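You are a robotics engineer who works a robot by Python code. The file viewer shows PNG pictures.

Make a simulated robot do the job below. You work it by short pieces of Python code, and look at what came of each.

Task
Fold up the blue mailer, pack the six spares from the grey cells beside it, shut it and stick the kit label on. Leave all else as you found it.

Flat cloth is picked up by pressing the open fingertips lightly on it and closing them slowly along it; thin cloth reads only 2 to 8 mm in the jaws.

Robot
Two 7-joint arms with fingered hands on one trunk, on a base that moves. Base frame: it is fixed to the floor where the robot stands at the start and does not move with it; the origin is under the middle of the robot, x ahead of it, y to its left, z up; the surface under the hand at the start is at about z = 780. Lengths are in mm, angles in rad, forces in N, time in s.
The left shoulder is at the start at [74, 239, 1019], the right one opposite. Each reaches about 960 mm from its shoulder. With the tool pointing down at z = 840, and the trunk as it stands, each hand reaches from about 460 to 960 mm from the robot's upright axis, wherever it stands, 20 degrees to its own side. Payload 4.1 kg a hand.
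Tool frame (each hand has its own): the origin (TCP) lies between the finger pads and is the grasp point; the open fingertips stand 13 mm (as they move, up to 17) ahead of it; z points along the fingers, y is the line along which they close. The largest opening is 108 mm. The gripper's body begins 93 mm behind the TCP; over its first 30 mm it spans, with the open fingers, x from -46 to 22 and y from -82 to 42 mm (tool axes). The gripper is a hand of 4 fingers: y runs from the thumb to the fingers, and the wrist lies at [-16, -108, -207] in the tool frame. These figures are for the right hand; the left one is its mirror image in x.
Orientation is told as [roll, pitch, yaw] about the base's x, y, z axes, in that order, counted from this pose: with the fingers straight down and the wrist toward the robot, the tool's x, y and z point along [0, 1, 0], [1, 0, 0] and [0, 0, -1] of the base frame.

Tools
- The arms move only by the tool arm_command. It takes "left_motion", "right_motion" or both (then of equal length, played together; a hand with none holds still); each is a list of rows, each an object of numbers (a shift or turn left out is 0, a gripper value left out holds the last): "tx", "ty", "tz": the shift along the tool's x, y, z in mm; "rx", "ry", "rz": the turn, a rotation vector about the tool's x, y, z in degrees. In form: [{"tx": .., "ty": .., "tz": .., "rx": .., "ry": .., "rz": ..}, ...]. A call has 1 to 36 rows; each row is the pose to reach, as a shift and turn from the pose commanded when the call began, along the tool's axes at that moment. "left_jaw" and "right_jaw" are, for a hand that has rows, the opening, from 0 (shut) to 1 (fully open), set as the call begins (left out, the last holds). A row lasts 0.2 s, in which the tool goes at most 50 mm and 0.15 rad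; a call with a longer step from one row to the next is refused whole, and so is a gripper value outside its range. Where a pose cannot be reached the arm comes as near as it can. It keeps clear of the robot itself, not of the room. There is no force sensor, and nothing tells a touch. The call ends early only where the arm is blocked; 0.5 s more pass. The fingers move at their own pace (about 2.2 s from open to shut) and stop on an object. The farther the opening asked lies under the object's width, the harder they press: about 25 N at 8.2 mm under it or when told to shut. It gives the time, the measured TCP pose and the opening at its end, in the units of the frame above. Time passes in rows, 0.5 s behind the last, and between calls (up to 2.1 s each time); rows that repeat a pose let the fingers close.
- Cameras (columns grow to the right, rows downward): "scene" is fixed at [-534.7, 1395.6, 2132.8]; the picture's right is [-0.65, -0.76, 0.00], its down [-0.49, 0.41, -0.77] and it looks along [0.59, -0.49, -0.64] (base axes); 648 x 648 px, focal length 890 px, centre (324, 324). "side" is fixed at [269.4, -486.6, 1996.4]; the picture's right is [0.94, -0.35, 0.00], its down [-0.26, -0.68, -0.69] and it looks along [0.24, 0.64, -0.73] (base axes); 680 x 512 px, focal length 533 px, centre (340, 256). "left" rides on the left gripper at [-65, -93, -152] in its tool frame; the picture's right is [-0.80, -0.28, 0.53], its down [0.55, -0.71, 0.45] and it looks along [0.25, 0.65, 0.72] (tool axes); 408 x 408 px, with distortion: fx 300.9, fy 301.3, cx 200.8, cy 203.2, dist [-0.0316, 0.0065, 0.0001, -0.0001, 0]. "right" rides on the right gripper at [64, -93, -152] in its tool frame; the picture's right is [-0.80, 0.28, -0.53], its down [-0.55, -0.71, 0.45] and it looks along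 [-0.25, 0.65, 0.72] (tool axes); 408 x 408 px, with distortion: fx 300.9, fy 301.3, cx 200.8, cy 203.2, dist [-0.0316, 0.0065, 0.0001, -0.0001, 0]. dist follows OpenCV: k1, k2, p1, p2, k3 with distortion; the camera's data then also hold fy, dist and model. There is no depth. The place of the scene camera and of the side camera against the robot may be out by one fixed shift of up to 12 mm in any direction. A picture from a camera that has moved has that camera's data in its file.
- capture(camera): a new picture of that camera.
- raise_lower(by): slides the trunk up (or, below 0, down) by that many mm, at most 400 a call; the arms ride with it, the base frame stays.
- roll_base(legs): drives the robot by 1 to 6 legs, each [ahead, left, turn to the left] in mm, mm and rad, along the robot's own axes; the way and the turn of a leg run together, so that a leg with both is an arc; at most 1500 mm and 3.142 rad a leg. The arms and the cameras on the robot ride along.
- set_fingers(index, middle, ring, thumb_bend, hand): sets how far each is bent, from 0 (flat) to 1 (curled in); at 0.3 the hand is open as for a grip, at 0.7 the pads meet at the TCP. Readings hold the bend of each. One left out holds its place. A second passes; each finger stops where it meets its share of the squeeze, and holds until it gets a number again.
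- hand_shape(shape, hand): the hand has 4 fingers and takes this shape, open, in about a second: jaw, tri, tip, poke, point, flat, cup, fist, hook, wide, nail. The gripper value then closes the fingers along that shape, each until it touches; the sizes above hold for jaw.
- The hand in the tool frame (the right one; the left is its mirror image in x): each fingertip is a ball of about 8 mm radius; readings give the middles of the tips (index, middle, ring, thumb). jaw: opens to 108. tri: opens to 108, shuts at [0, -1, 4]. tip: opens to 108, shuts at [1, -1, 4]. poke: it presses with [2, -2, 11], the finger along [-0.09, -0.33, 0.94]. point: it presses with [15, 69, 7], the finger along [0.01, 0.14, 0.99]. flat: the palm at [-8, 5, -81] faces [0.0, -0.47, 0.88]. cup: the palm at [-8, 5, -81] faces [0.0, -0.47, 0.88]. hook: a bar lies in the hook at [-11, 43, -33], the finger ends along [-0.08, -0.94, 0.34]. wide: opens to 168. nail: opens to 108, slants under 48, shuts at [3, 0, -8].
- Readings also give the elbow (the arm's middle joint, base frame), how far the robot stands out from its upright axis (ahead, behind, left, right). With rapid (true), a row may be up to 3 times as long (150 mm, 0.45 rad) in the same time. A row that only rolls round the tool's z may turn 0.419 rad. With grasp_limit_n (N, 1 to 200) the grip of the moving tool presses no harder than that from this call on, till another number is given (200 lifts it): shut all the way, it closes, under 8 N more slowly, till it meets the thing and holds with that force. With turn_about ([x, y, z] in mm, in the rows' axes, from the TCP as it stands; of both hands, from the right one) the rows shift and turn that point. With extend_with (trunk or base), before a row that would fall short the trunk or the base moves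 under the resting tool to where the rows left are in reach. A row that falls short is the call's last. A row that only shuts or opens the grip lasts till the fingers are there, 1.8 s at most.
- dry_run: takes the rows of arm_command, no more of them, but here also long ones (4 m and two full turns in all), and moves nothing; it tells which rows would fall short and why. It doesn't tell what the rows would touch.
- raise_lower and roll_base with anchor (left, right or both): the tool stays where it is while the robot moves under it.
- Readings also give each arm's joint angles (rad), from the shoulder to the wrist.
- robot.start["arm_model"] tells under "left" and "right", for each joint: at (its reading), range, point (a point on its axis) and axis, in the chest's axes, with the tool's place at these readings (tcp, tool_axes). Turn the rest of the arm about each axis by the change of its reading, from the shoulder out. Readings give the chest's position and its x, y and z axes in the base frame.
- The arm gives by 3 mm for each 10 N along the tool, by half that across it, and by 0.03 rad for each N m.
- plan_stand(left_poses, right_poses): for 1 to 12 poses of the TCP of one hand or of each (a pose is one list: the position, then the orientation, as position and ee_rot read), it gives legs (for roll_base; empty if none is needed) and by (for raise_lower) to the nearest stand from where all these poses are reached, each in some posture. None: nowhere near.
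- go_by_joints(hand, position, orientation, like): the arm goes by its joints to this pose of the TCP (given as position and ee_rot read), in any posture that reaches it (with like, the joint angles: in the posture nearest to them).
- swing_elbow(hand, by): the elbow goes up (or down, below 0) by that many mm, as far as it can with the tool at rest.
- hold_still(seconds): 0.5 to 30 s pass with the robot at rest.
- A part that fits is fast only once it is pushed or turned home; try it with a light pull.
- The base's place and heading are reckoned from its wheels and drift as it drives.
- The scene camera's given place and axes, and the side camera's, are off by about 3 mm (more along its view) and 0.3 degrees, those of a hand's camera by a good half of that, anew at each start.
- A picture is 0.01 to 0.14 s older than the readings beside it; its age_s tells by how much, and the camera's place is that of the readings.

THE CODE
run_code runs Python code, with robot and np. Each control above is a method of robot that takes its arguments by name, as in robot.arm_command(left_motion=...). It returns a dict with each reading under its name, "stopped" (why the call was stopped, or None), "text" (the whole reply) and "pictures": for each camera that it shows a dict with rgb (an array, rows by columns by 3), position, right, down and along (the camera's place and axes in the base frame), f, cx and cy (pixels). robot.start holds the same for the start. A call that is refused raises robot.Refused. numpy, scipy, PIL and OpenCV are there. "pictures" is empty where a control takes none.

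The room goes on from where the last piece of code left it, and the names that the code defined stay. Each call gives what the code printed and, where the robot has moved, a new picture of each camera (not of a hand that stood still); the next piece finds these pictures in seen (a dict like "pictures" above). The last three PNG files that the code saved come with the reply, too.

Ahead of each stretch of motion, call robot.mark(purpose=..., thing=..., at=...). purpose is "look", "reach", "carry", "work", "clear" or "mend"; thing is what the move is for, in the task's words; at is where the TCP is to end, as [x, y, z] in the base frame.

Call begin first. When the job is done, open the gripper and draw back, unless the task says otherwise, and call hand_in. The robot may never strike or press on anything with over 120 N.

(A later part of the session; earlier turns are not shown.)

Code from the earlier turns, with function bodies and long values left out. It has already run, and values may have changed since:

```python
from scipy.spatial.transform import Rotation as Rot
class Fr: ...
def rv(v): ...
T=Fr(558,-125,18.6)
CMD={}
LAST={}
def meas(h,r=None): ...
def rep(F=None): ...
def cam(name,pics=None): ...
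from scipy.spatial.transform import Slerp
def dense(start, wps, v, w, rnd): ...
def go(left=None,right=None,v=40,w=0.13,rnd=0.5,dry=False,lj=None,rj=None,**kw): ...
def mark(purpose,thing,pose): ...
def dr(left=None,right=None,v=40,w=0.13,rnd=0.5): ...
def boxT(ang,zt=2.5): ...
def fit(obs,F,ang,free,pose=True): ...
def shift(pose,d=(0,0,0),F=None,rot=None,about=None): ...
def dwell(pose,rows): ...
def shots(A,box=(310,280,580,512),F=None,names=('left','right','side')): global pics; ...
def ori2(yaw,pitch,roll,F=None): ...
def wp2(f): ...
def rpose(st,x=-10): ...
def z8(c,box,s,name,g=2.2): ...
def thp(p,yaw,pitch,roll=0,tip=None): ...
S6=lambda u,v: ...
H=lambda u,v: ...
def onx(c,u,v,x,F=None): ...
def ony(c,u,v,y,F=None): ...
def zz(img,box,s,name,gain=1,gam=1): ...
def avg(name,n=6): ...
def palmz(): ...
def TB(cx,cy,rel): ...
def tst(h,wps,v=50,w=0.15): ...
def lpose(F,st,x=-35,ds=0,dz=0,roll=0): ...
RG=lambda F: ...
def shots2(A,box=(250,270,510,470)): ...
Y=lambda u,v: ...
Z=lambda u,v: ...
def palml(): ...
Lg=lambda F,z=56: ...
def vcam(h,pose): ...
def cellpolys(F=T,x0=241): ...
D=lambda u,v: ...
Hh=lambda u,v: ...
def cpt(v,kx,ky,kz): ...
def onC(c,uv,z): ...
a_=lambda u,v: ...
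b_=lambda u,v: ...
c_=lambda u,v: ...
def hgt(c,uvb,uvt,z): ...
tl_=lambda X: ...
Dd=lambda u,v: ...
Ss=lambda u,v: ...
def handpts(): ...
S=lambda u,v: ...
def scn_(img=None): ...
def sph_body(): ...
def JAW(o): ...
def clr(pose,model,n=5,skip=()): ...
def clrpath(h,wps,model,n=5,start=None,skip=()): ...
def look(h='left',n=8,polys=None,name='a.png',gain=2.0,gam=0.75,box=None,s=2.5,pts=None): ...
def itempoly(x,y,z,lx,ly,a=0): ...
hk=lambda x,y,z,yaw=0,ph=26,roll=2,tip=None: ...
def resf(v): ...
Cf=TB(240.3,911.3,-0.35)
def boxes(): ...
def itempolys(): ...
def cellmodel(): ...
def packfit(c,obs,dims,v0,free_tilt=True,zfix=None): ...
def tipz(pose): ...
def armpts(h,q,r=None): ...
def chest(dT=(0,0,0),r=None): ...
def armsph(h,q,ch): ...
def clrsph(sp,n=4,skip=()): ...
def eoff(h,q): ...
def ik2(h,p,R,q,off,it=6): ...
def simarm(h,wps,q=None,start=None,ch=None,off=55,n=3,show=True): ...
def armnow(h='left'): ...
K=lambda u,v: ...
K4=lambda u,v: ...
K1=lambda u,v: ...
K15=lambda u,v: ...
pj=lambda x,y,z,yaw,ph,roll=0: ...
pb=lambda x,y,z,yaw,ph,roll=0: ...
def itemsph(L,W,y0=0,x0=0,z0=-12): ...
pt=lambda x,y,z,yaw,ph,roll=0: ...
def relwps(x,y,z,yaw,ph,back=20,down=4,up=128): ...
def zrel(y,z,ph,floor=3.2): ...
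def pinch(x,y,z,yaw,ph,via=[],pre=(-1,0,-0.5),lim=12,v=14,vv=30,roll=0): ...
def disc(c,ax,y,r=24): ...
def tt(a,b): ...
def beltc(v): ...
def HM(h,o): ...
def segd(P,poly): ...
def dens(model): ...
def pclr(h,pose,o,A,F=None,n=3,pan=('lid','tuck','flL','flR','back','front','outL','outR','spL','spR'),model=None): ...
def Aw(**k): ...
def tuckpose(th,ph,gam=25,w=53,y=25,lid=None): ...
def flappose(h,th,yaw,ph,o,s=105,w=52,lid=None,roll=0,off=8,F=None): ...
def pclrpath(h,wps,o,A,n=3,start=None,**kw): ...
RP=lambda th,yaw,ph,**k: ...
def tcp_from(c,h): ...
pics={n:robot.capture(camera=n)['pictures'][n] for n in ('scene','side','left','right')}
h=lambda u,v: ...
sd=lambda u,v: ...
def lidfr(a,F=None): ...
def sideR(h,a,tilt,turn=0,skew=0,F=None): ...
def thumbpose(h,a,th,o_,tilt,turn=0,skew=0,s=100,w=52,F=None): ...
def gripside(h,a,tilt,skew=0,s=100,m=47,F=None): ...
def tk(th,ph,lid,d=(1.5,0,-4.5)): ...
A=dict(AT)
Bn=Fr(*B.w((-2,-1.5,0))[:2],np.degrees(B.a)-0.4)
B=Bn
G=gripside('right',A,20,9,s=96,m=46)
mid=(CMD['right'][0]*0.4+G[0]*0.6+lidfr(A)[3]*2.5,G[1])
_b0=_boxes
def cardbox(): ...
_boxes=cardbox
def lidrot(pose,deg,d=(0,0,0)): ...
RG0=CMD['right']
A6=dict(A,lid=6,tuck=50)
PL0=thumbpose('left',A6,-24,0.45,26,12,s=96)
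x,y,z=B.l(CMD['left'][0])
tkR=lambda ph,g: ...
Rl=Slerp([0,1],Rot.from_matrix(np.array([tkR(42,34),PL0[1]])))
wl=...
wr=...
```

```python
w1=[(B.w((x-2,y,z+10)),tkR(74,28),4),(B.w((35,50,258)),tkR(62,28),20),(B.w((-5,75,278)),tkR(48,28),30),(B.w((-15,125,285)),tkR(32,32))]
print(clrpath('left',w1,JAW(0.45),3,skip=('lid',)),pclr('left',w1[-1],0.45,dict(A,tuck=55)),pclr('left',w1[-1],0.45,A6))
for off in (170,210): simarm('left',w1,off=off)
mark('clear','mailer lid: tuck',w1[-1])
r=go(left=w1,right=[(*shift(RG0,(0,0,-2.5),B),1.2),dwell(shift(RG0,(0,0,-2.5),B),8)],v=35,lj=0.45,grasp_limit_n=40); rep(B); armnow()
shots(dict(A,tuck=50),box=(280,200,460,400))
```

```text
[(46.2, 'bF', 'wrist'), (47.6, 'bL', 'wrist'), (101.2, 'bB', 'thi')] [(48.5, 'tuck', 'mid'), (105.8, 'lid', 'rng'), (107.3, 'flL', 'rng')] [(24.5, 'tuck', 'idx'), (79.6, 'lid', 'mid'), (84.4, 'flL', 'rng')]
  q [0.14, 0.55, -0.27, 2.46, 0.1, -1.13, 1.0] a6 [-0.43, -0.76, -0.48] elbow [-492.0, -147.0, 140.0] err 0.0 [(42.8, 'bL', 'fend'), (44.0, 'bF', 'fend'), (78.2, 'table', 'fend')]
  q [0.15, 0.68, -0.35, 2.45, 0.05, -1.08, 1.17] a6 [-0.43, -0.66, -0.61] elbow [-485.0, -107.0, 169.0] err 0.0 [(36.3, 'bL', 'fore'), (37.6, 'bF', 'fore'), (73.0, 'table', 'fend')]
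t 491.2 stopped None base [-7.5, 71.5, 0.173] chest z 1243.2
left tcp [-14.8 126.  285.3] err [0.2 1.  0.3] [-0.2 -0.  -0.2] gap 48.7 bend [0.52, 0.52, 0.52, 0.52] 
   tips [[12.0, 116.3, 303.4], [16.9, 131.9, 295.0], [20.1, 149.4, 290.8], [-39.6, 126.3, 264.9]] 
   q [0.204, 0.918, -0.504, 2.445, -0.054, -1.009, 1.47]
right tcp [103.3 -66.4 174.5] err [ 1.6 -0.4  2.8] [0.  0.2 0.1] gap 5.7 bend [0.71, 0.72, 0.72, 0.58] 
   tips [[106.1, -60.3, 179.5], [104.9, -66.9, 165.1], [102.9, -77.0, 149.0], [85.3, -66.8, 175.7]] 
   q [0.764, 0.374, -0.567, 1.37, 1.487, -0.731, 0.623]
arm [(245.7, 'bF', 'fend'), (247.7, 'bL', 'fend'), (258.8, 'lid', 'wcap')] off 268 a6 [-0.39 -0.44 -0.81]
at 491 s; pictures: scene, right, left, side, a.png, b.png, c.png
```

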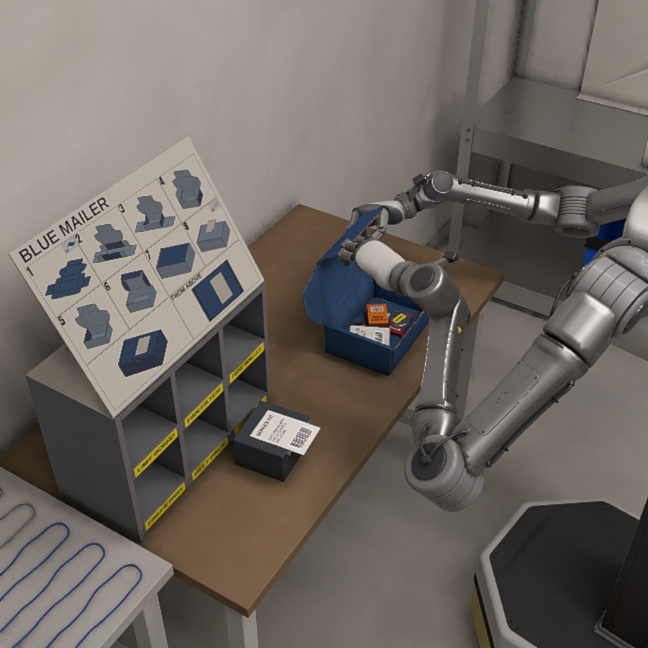

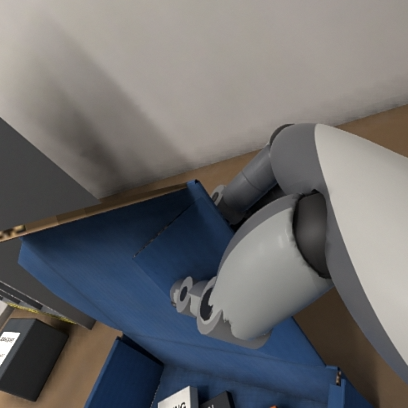

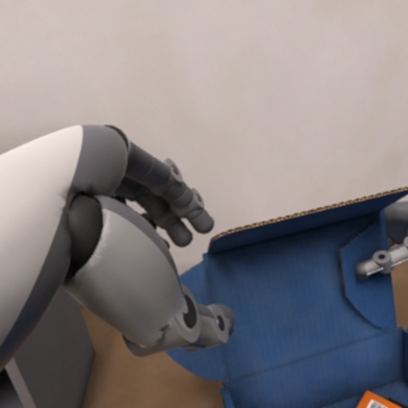

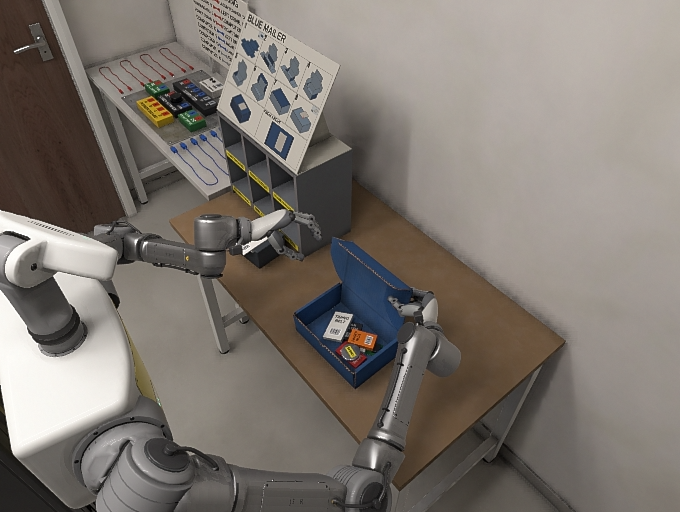

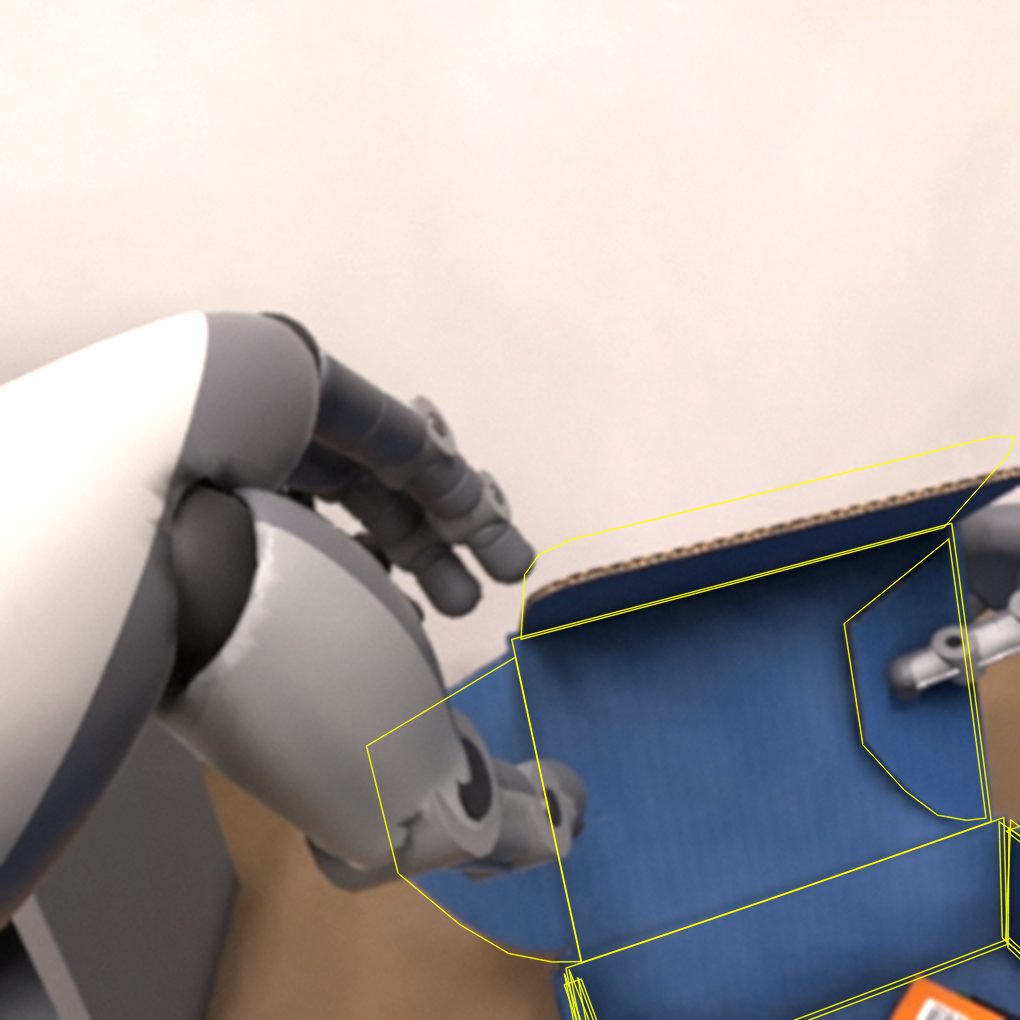

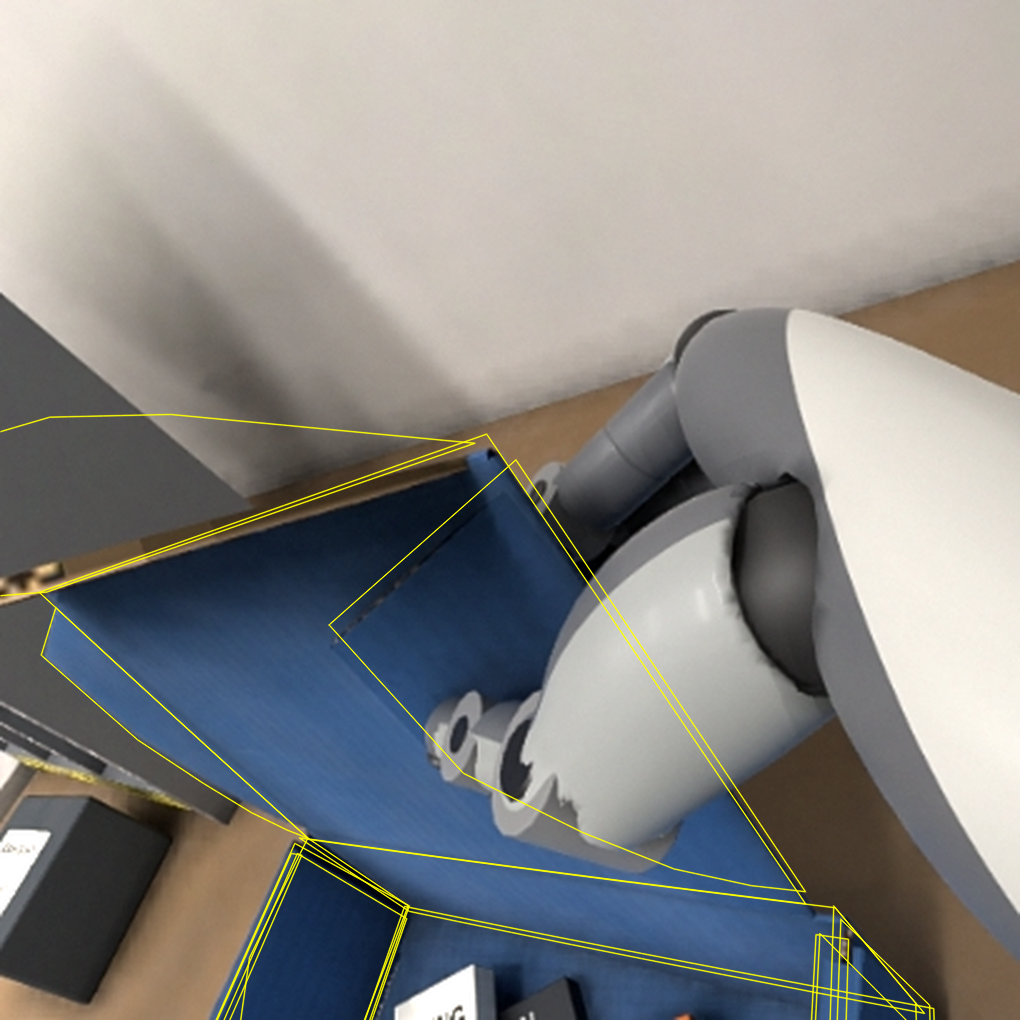

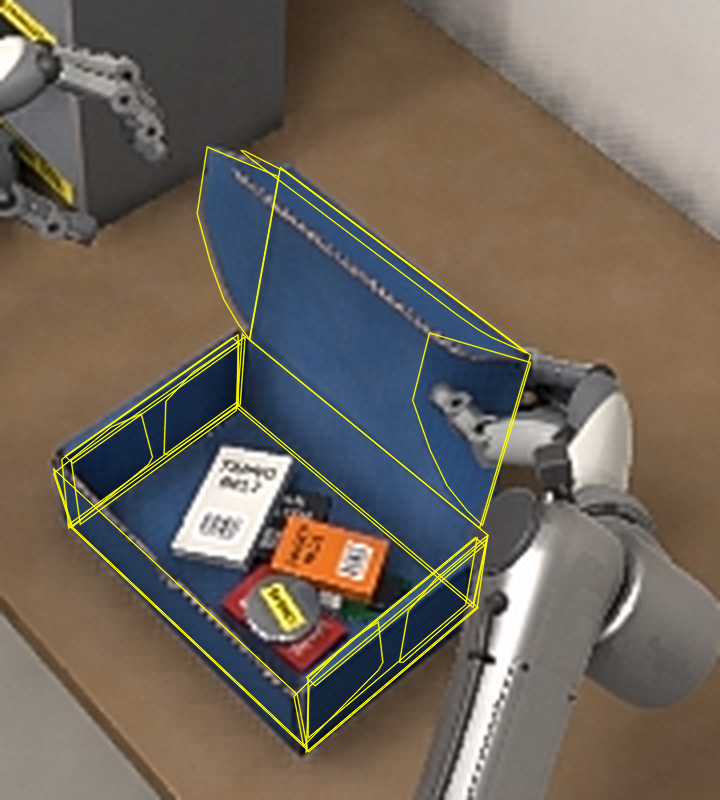

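```python
A['tuck']=63; A['lid']=-5.2; B=Fr(*B.o[:2],np.degrees(B.a)-0.4)
RG0=CMD['right']; A6=dict(A,lid=7)
PL0=thumbpose('left',A6,-25,0.45,26,14,s=96)
Rl=Slerp([0,1],Rot.from_matrix(np.array([CMD['left'][1],PL0[1]])))
wl=[(B.w((25,178,280)),Rl(0.35).as_matrix()),(B.w((95,172,258)),Rl(0.8).as_matrix()),shift(PL0,(-2,2,52),B),(*PL0,18)]
for a in (dict(A6,lid=0),A6): print(pclrpath('left',wl,0.45,a))
print(clrpath('left',wl,JAW(0.45),3,skip=('lid',)))
for off in (180,268): simarm('left',wl,off=off)
E=lidrot(RG0,12.2); wr=[(*lidrot(RG0,6),3.5),(*E,3.5),dwell(E,7)]
print(dense(CMD['left'],wl,35,0.13,0.5)[2],dense(CMD['right'],wr,35,0.13,0.5)[2]); print(dr(left=wl,right=wr,v=35))
```

```text
[(-9.1, 'flL', 'thi'), (35.5, 'tuck', 'idx'), (38.4, 'lid', 'tht')]
[(-2.1, 'flL', 'thi+'), (35.4, 'tuck', 'idx'), (42.2, 'lid', 'tht')]
[(37.1, 'wRR', 'ring'), (38.3, 'f1', 'palm'), (44.7, 'card', 'ring')]
  q [0.27, 0.72, -0.29, 1.8, 0.7, -0.54, 1.35] a6 [-0.55, -0.83, -0.09] elbow [-441.0, -104.0, 192.0] err 0.0 [(73.7, 'card', 'wcap'), (76.5, 'wRR', 'wcap'), (78.8, 'top', 'wcap')]
  q [0.48, 1.08, -0.85, 1.56, -0.57, -0.09, 2.99] a6 [-0.16, 0.31, -0.94] elbow [-399.0, -35.0, 307.0] err 0.2 [(74.0, 'disp', 'fore'), (75.3, 'card', 'wcap'), (76.4, 'label', 'fore')]
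11.36188946965599 15.202601664867029
n=16 every row is in reach
at 491 s; pictures: scene, side
```

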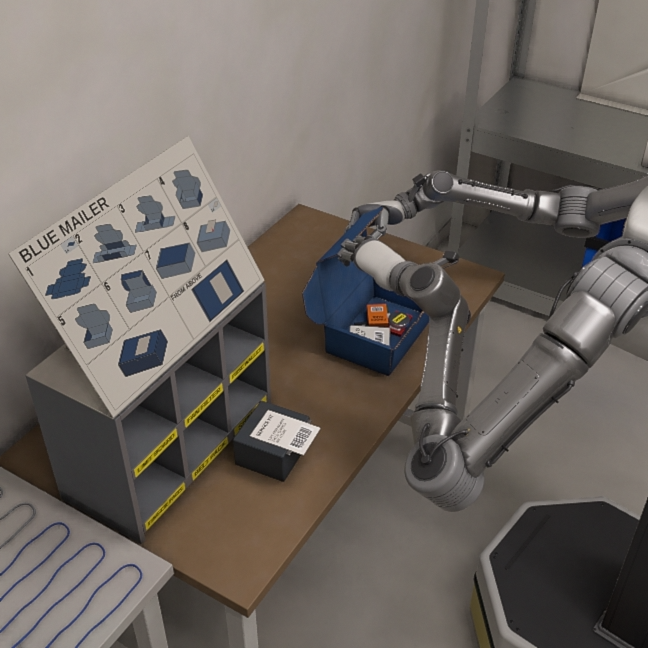

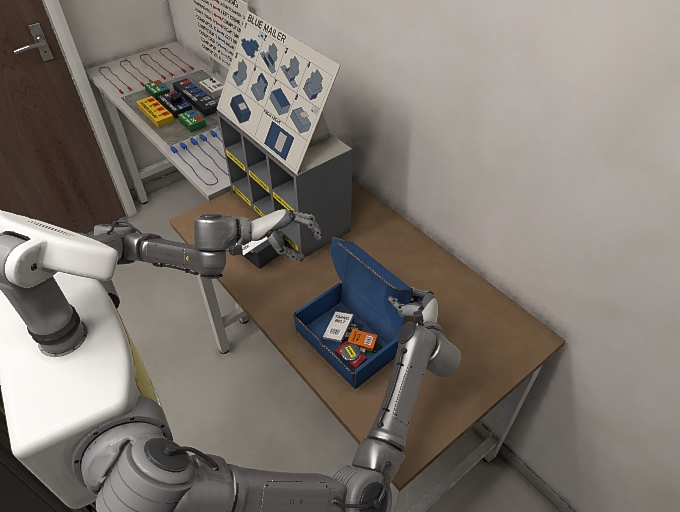

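```python
PL0=thumbpose('left',A6,-28,0.45,24,10,s=96)
Rl=Slerp([0,1],Rot.from_matrix(np.array([CMD['left'][1],PL0[1]])))
wl=[(B.w((30,176,282)),Rl(0.35).as_matrix()),(B.w((105,170,262)),Rl(0.8).as_matrix()),shift(PL0,(8,0,54),B),(*shift(PL0,(6,0,14),B),18),(*PL0,12)]
c1_=pclrpath('left',wl,0.45,A6); c2_=clrpath('left',wl,JAW(0.45),3,skip=('lid',)); print(c1_,c2_)
assert c1_[0][0]>2 and c2_[0][0]>15
wr=[(*lidrot(RG0,6),3.5),(*E,3.5),dwell(E,6)]
mark('reach','mailer lid: left flap',PL0)
r=go(left=wl,right=wr,v=35); rep(B); armnow()
shots(A6,box=(280,200,460,400))
```

```text
[(1.9, 'flL', 'thi+'), (35.4, 'tuck', 'idx'), (43.6, 'lid', 'tht')] [(19.8, 'wRR', 'ring'), (30.7, 'card', 'ring'), (31.6, 'f1', 'ring')]
Traceback (most recent call last):
  File "code296", line 6, in <module>
    assert c1_[0][0]>2 and c2_[0][0]>15
           ^^^^^^^^^^^^^^^^^^^^^^^^^^^^
AssertionError
at 491 s; pictures: none, as the robot has not moved
```

```python
wr=[(*lidrot(RG0,6),3.5),(*E,3.5),dwell(E,6)]
mark('reach','mailer lid: left flap',PL0)
r=go(left=wl,right=wr,v=35); rep(B); armnow()
shots(A6,box=(280,200,460,400))
```

```text
t 494.7 stopped None base [-7.5, 71.5, 0.173] chest z 1243.8
left tcp [144.2 159.6 184.8] err [0.9 0.5 1.8] [ 0.1 -0.2 -0.1] gap 48.7 bend [0.52, 0.52, 0.52, 0.52] 
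   tips [[176.8, 157.5, 193.4], [176.4, 164.9, 176.6], [176.0, 176.3, 162.4], [113.4, 152.4, 179.1]] 
   q [0.34, 0.895, -0.492, 1.759, 0.752, -0.326, 1.468]
right tcp [ 82.1 -66.2 173.9] err [-0.3 -0.9  0.5] [ 0.1  0.5 -0.3] gap 0.1 bend [0.7, 0.72, 0.72, 0.59] 
   tips [[82.0, -59.1, 180.3], [83.5, -65.4, 165.9], [85.9, -76.2, 148.8], [63.8, -65.5, 169.5]] 
   q [0.663, 0.374, -0.531, 1.482, 1.489, -0.635, 0.431]
arm [(63.9, 'wRR', 'wcap'), (76.6, 'f1', 'wcap'), (78.3, 'card', 'wcap')] off 211 a6 [-0.62 -0.76 -0.19]
at 495 s; pictures: scene, right, left, side, a.png, b.png, c.png
```

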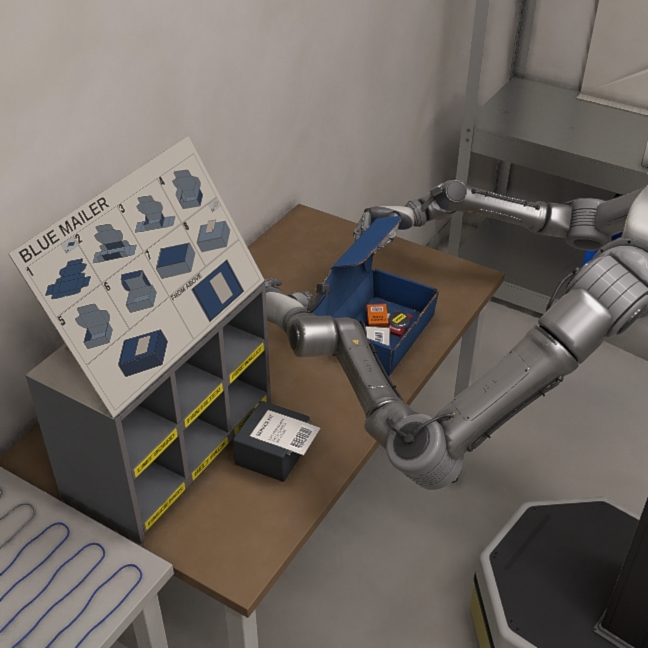

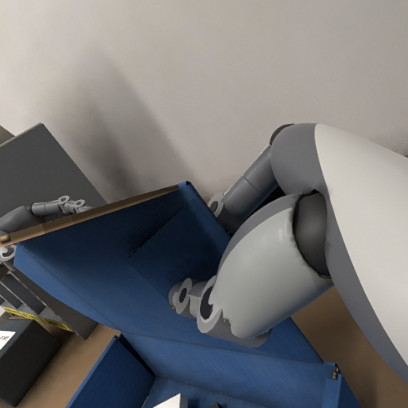

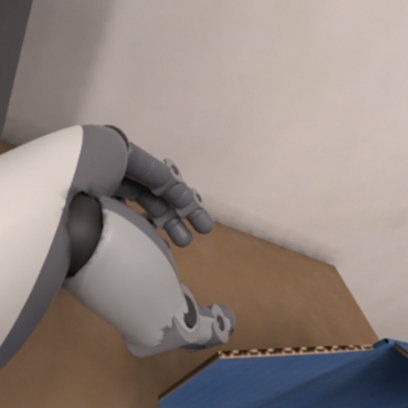

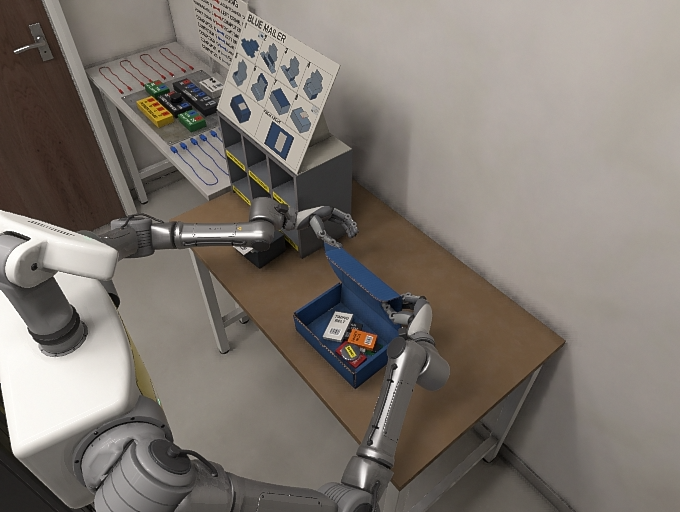

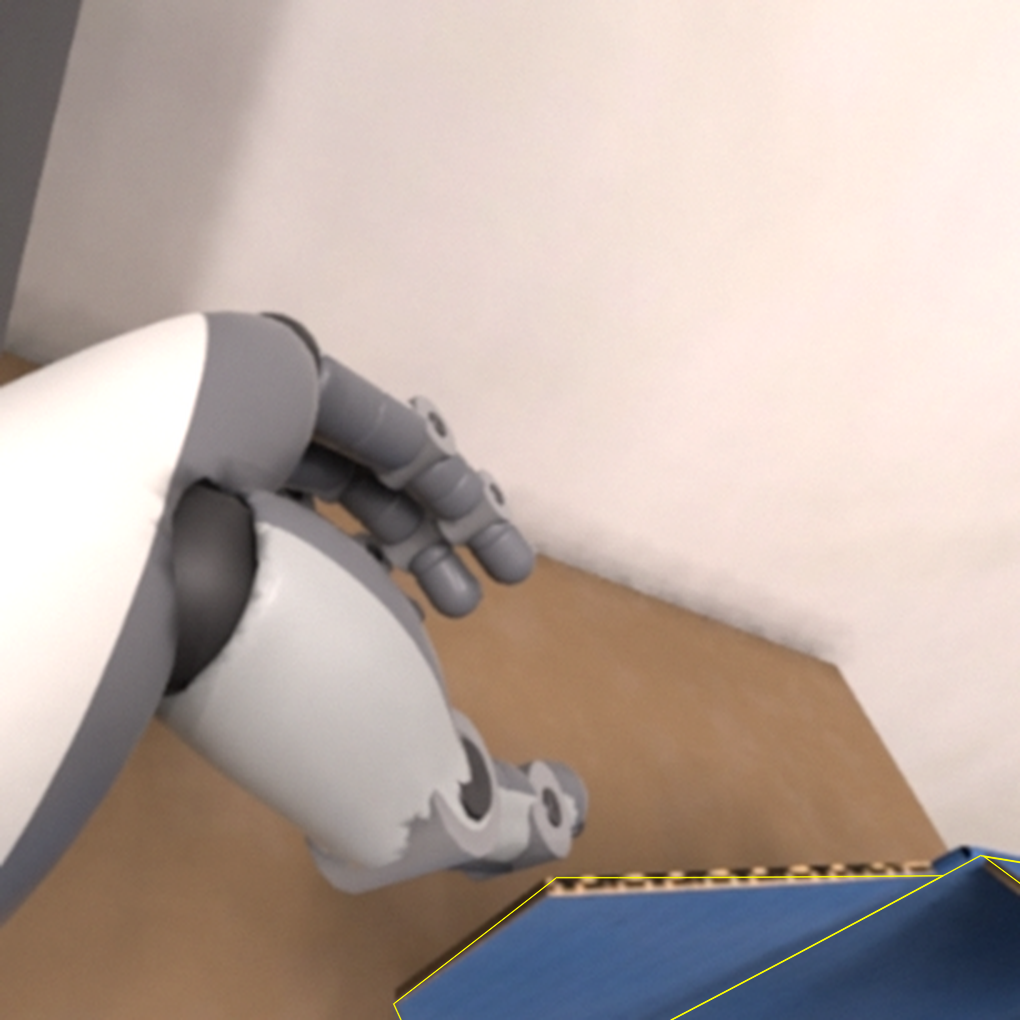

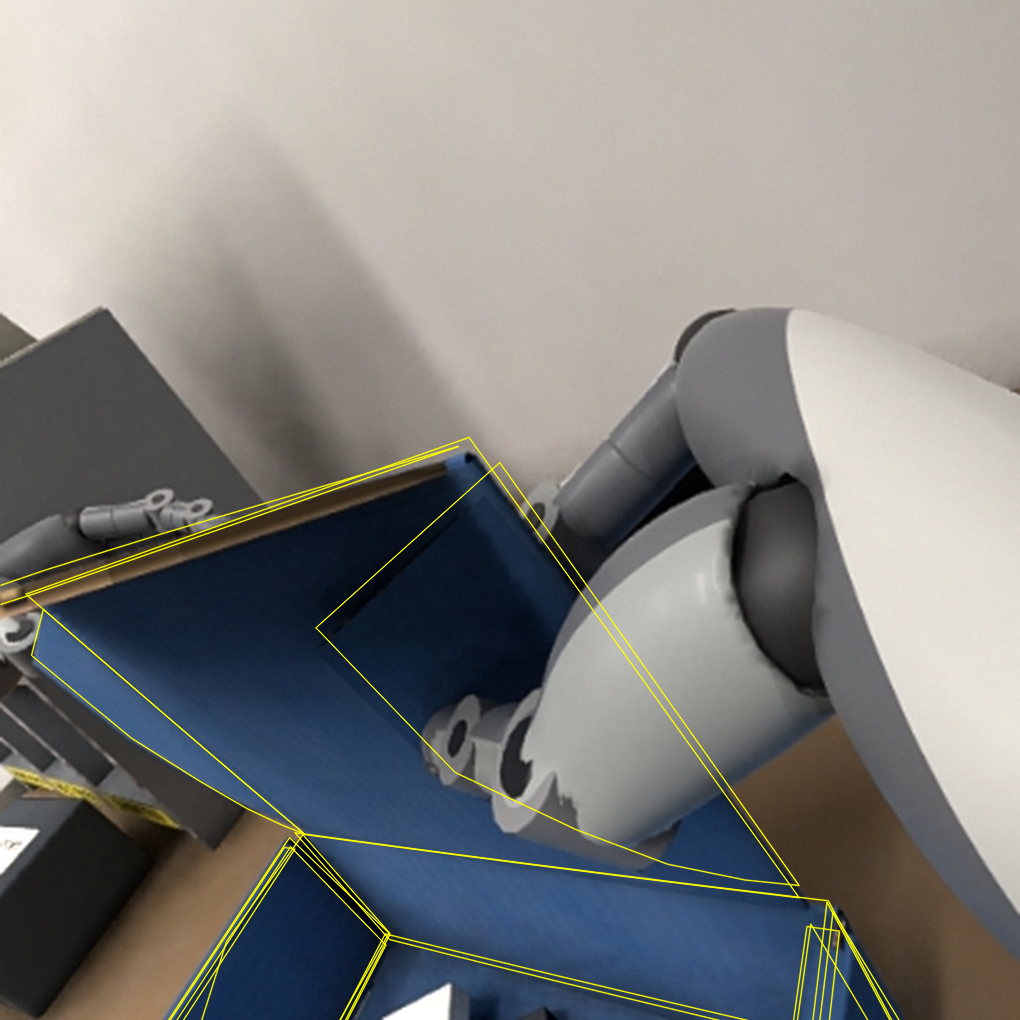

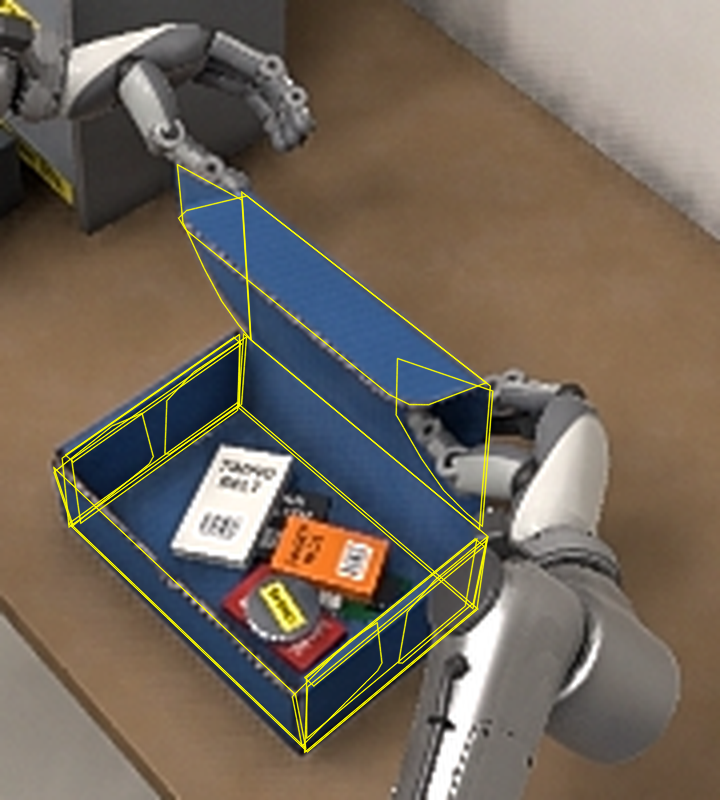

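```python
A=dict(A6); A['lid']=7.2
seq=((-12,24,10,0),(5,23,9,1),(22,22,7,2),(40,21,5,4),(55,20,3,5),(70,20,1,7),(85,20,0,8),(100,20,0,9))
al=[thumbpose('left',A,th,0.45,tl,tu,skew=sk,s=96) for th,tl,tu,sk in seq]
print([pclr('left',P,0.45,dict(A,flL=s_[0]),n=2) for P,s_ in zip(al,seq)][-3:]); print(clrpath('left',al,JAW(0.45),2,skip=('lid',)))
G=gripside('left',A,20,9,s=96,m=46); o,u,yv,n=lidfr(A); print(((np.array([[-9,9.5,4],[10,8,4],[27,3.5,1]])@G[1].T+G[0]-o)@n).round(1))
simarm('left',al+[G],off=200); print(dr(left=al+[G]))
Rp=shift(CMD['right'],(0,0,-3),B)
mark('work','mailer lid: fold the left flap',al[-1])
r=go(left=al,right=[(*Rp,1.2),dwell(Rp,9)],v=11,w=0.1,rnd=0.4); rep(B); armnow()
shots(dict(A,flL=98),box=(280,200,460,400))
```

```text
[[(0.5, 'flL', 'tht'), (18.1, 'lid', 'idx')], [(0.5, 'flL', 'tht'), (4.5, 'lid', 'idx')], [(0.5, 'flL', 'tht'), (0.8, 'lid', 'idx')]]
[(25.5, 'wRR', 'ring'), (31.8, 'f1', 'ring')]
[-6.7 -8.2 -6.4]
  q [0.3, 0.74, -0.46, 1.85, 1.07, -0.32, 0.92] a6 [-0.7, -0.67, 0.26] elbow [-434.0, -104.0, 195.0] err 0.0 [(64.8, 'wRR', 'wcap'), (74.4, 'f1', 'wcap'), (81.7, 'top', 'wcap')]
n=7 every row is in reach
t 498.1 stopped None base [-7.5, 71.5, 0.173] chest z 1243.3
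left tcp [ 57.4 112.5 182.4] err [-0.3  2.5 -0.4] [ 0.4 -0.1 -0.5] gap 48.5 bend [0.52, 0.52, 0.52, 0.52] 
   tips [[86.8, 103.2, 196.0], [90.7, 109.5, 179.1], [95.2, 119.8, 164.8], [27.9, 112.9, 172.3]] 
   q [0.305, 1.004, -0.67, 1.897, 0.829, -0.047, 1.316]
right tcp [ 80.6 -65.3 172.3] err [-1.8 -0.1  1.9] [-0.3  0.4  0.9] gap 3.0 bend [0.7, 0.71, 0.71, 0.58] 
   tips [[80.8, -58.9, 179.8], [83.8, -65.1, 161.9], [86.5, -75.4, 146.7], [62.0, -65.6, 169.3]] 
   q [0.67, 0.372, -0.525, 1.461, 1.529, -0.66, 0.386]
arm [(111.9, 'f1', 'wcap'), (112.7, 'wRR', 'wcap'), (116.5, 'disp', 'wcap')] off 246 a6 [-0.76 -0.63 -0.14]
at 498 s; pictures: scene, left, side, a.png, b.png, c.png
```

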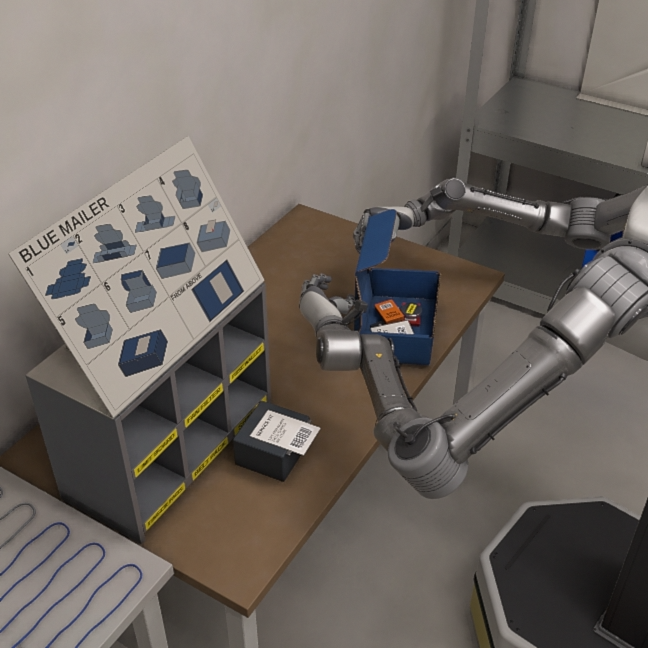

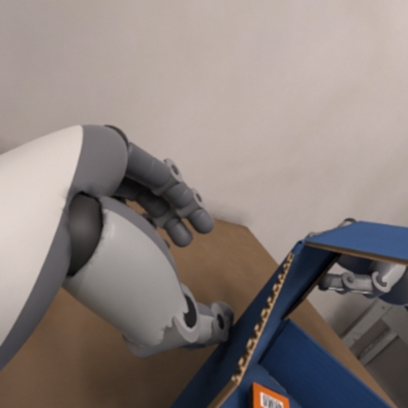

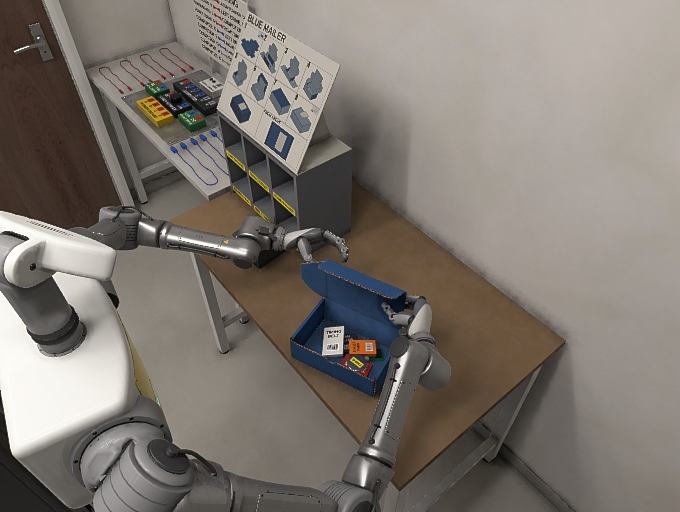

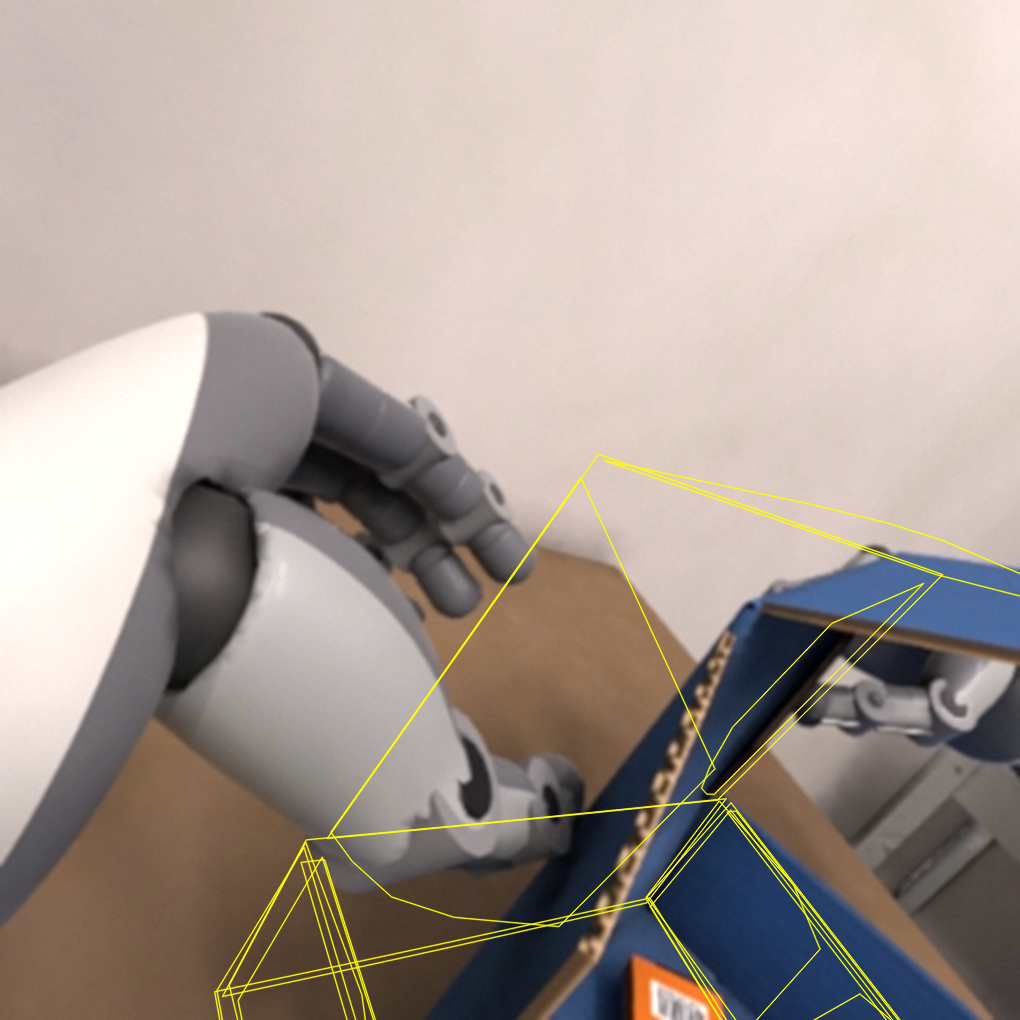

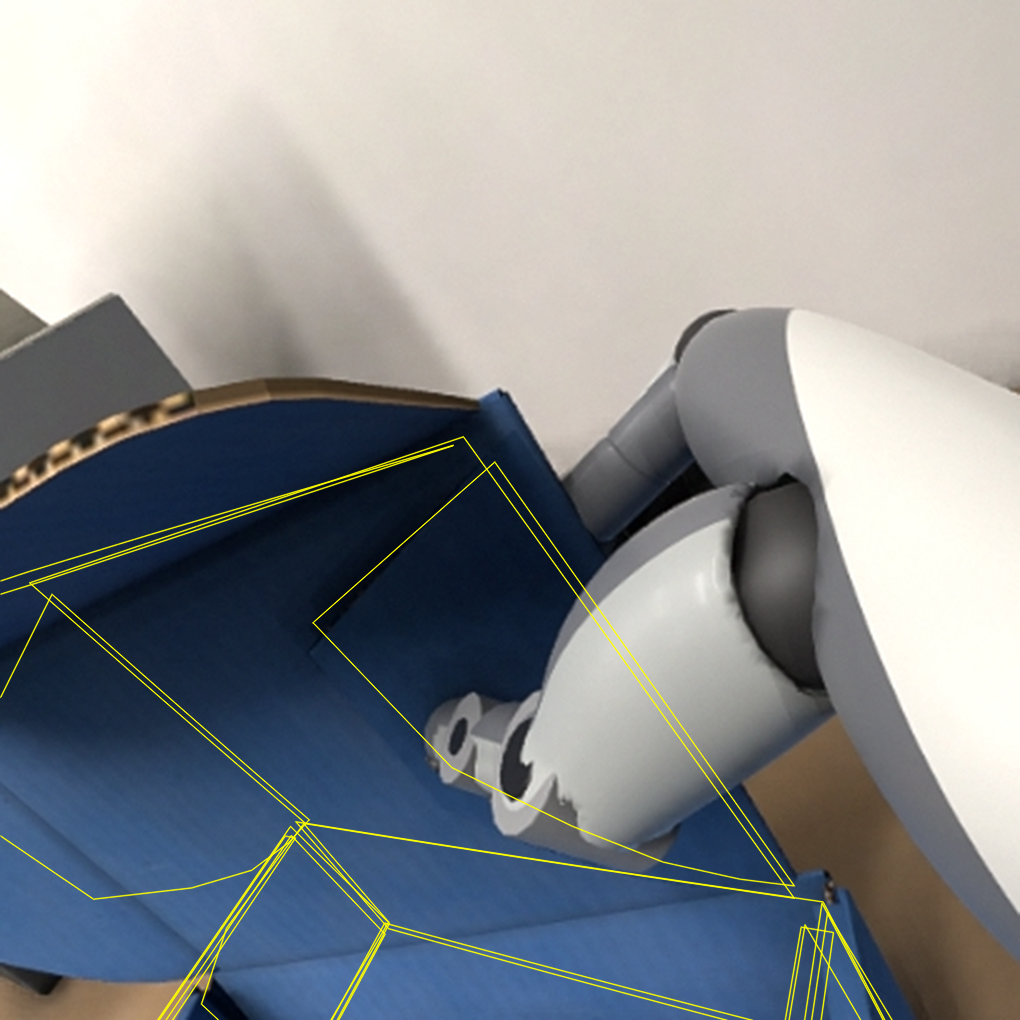

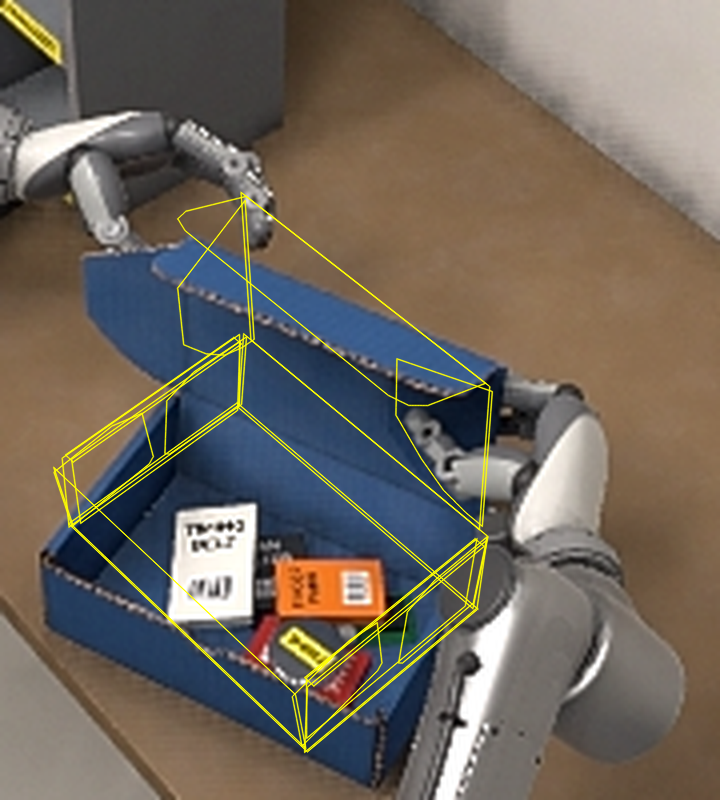

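```python
cL=cam('left',pics); cR=cam('right',pics); cS=cam('side',pics)
sd=lambda u,v:(280+u/4,200+v/4)
obs=[(cS,'front',(-157,116.5),sd(46,558)),(cS,'front',(-157,-116.5),sd(378,718)),(cS,'floor',(-79,-119.5,0),sd(376,786)),(cS,'floor',(-79,119.5,0),sd(50,627)),
 (cS,'flL',(282,178.5),sd(83,258)),(cS,'flL',(223,178.5),sd(87,315)),(cS,'lid',(312,-109),sd(502,371)),(cS,'lid',(312,109),sd(188,243)),(cS,'lid',(157.5,109),sd(176,385)),
 (cL,'lid',(312,109),h(752,605)),(cL,'flL',(282,178.5),h(588,952)),(cR,'lid',(312,-109),h(497,393)),(cR,'lid',(157.5,109),h(215,972)),(cR,'lid',(157.5,-109),h(800,876))]
B2,A2=fit(obs,Fr(*B.w((-20,-25,0))[:2],np.degrees(B.a)+20),dict(A,flL=22),['lid','flL'],pose=True)
print('yaw change',np.degrees(B2.a-B.a),'centre',B.l(B2.o),T.l(B2.o)); print('corners T',T.l(B2.w(np.array([[-80,123,0],[-80,-123,0],[80,123,0],[80,-123,0.]]))).round())
for hh,k in (('left','flL'),('right','lid')):
    p,R=meas(hh); tips=np.array(LAST['r'][hh+'_fingertips'])@R.T+p; Rk,t=boxT(A2)[k]; print(hh,((B2.l(tips)-t)@Rk-[157.5,0,1.4]).round(1).tolist())
shots(A2,box=(270,220,450,420),F=B2)
```

```text
Fr(567.1,240.3,40.27,780.0) {'front': 81.9, 'efL': 91.0, 'efR': 92.0, 'back': 86.3, 'flR': 171.0, 'lid': 3.5, 'ebR': 88.1, 'flL': 17.2, 'ebL': 91.0, 'tuck': 63.0, 'outR': 90.0, 'spR': 90.0, 'inR': 90.0, 'outL': 90.0, 'spL': 90.0, 'inL': 90.0} res [-0.6, 5.9, -2.3, 5.0, 0.6, -0.1, 2.6, 0.3, -0.5, -1.7, -0.3, -0.4, -0.2, -1.3, -1.1, -2.0, 5.4, 3.3, 3.9, -1.1, 3.3, -2.2, -3.9, 0.6, 1.2, -1.0, -6.2, -0.3]
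yaw change 18.467417056604454 centre [-24.6198769  -27.40064806   0.        ] [125.17265593 343.26683918   0.        ]
corners T [[  5. 428.   0.]
 [ 96. 199.   0.]
 [154. 487.   0.]
 [245. 258.   0.]]
left [[116.4, 71.0, -53.6], [99.5, 73.8, -60.5], [85.3, 79.6, -70.2], [92.5, 113.2, -11.4]]
right [[100.0, -63.3, -5.4], [82.1, -70.1, -6.4], [66.9, -80.7, -5.7], [89.4, -63.6, 14.5]]
at 498 s; pictures: a.png, b.png, c.png
```

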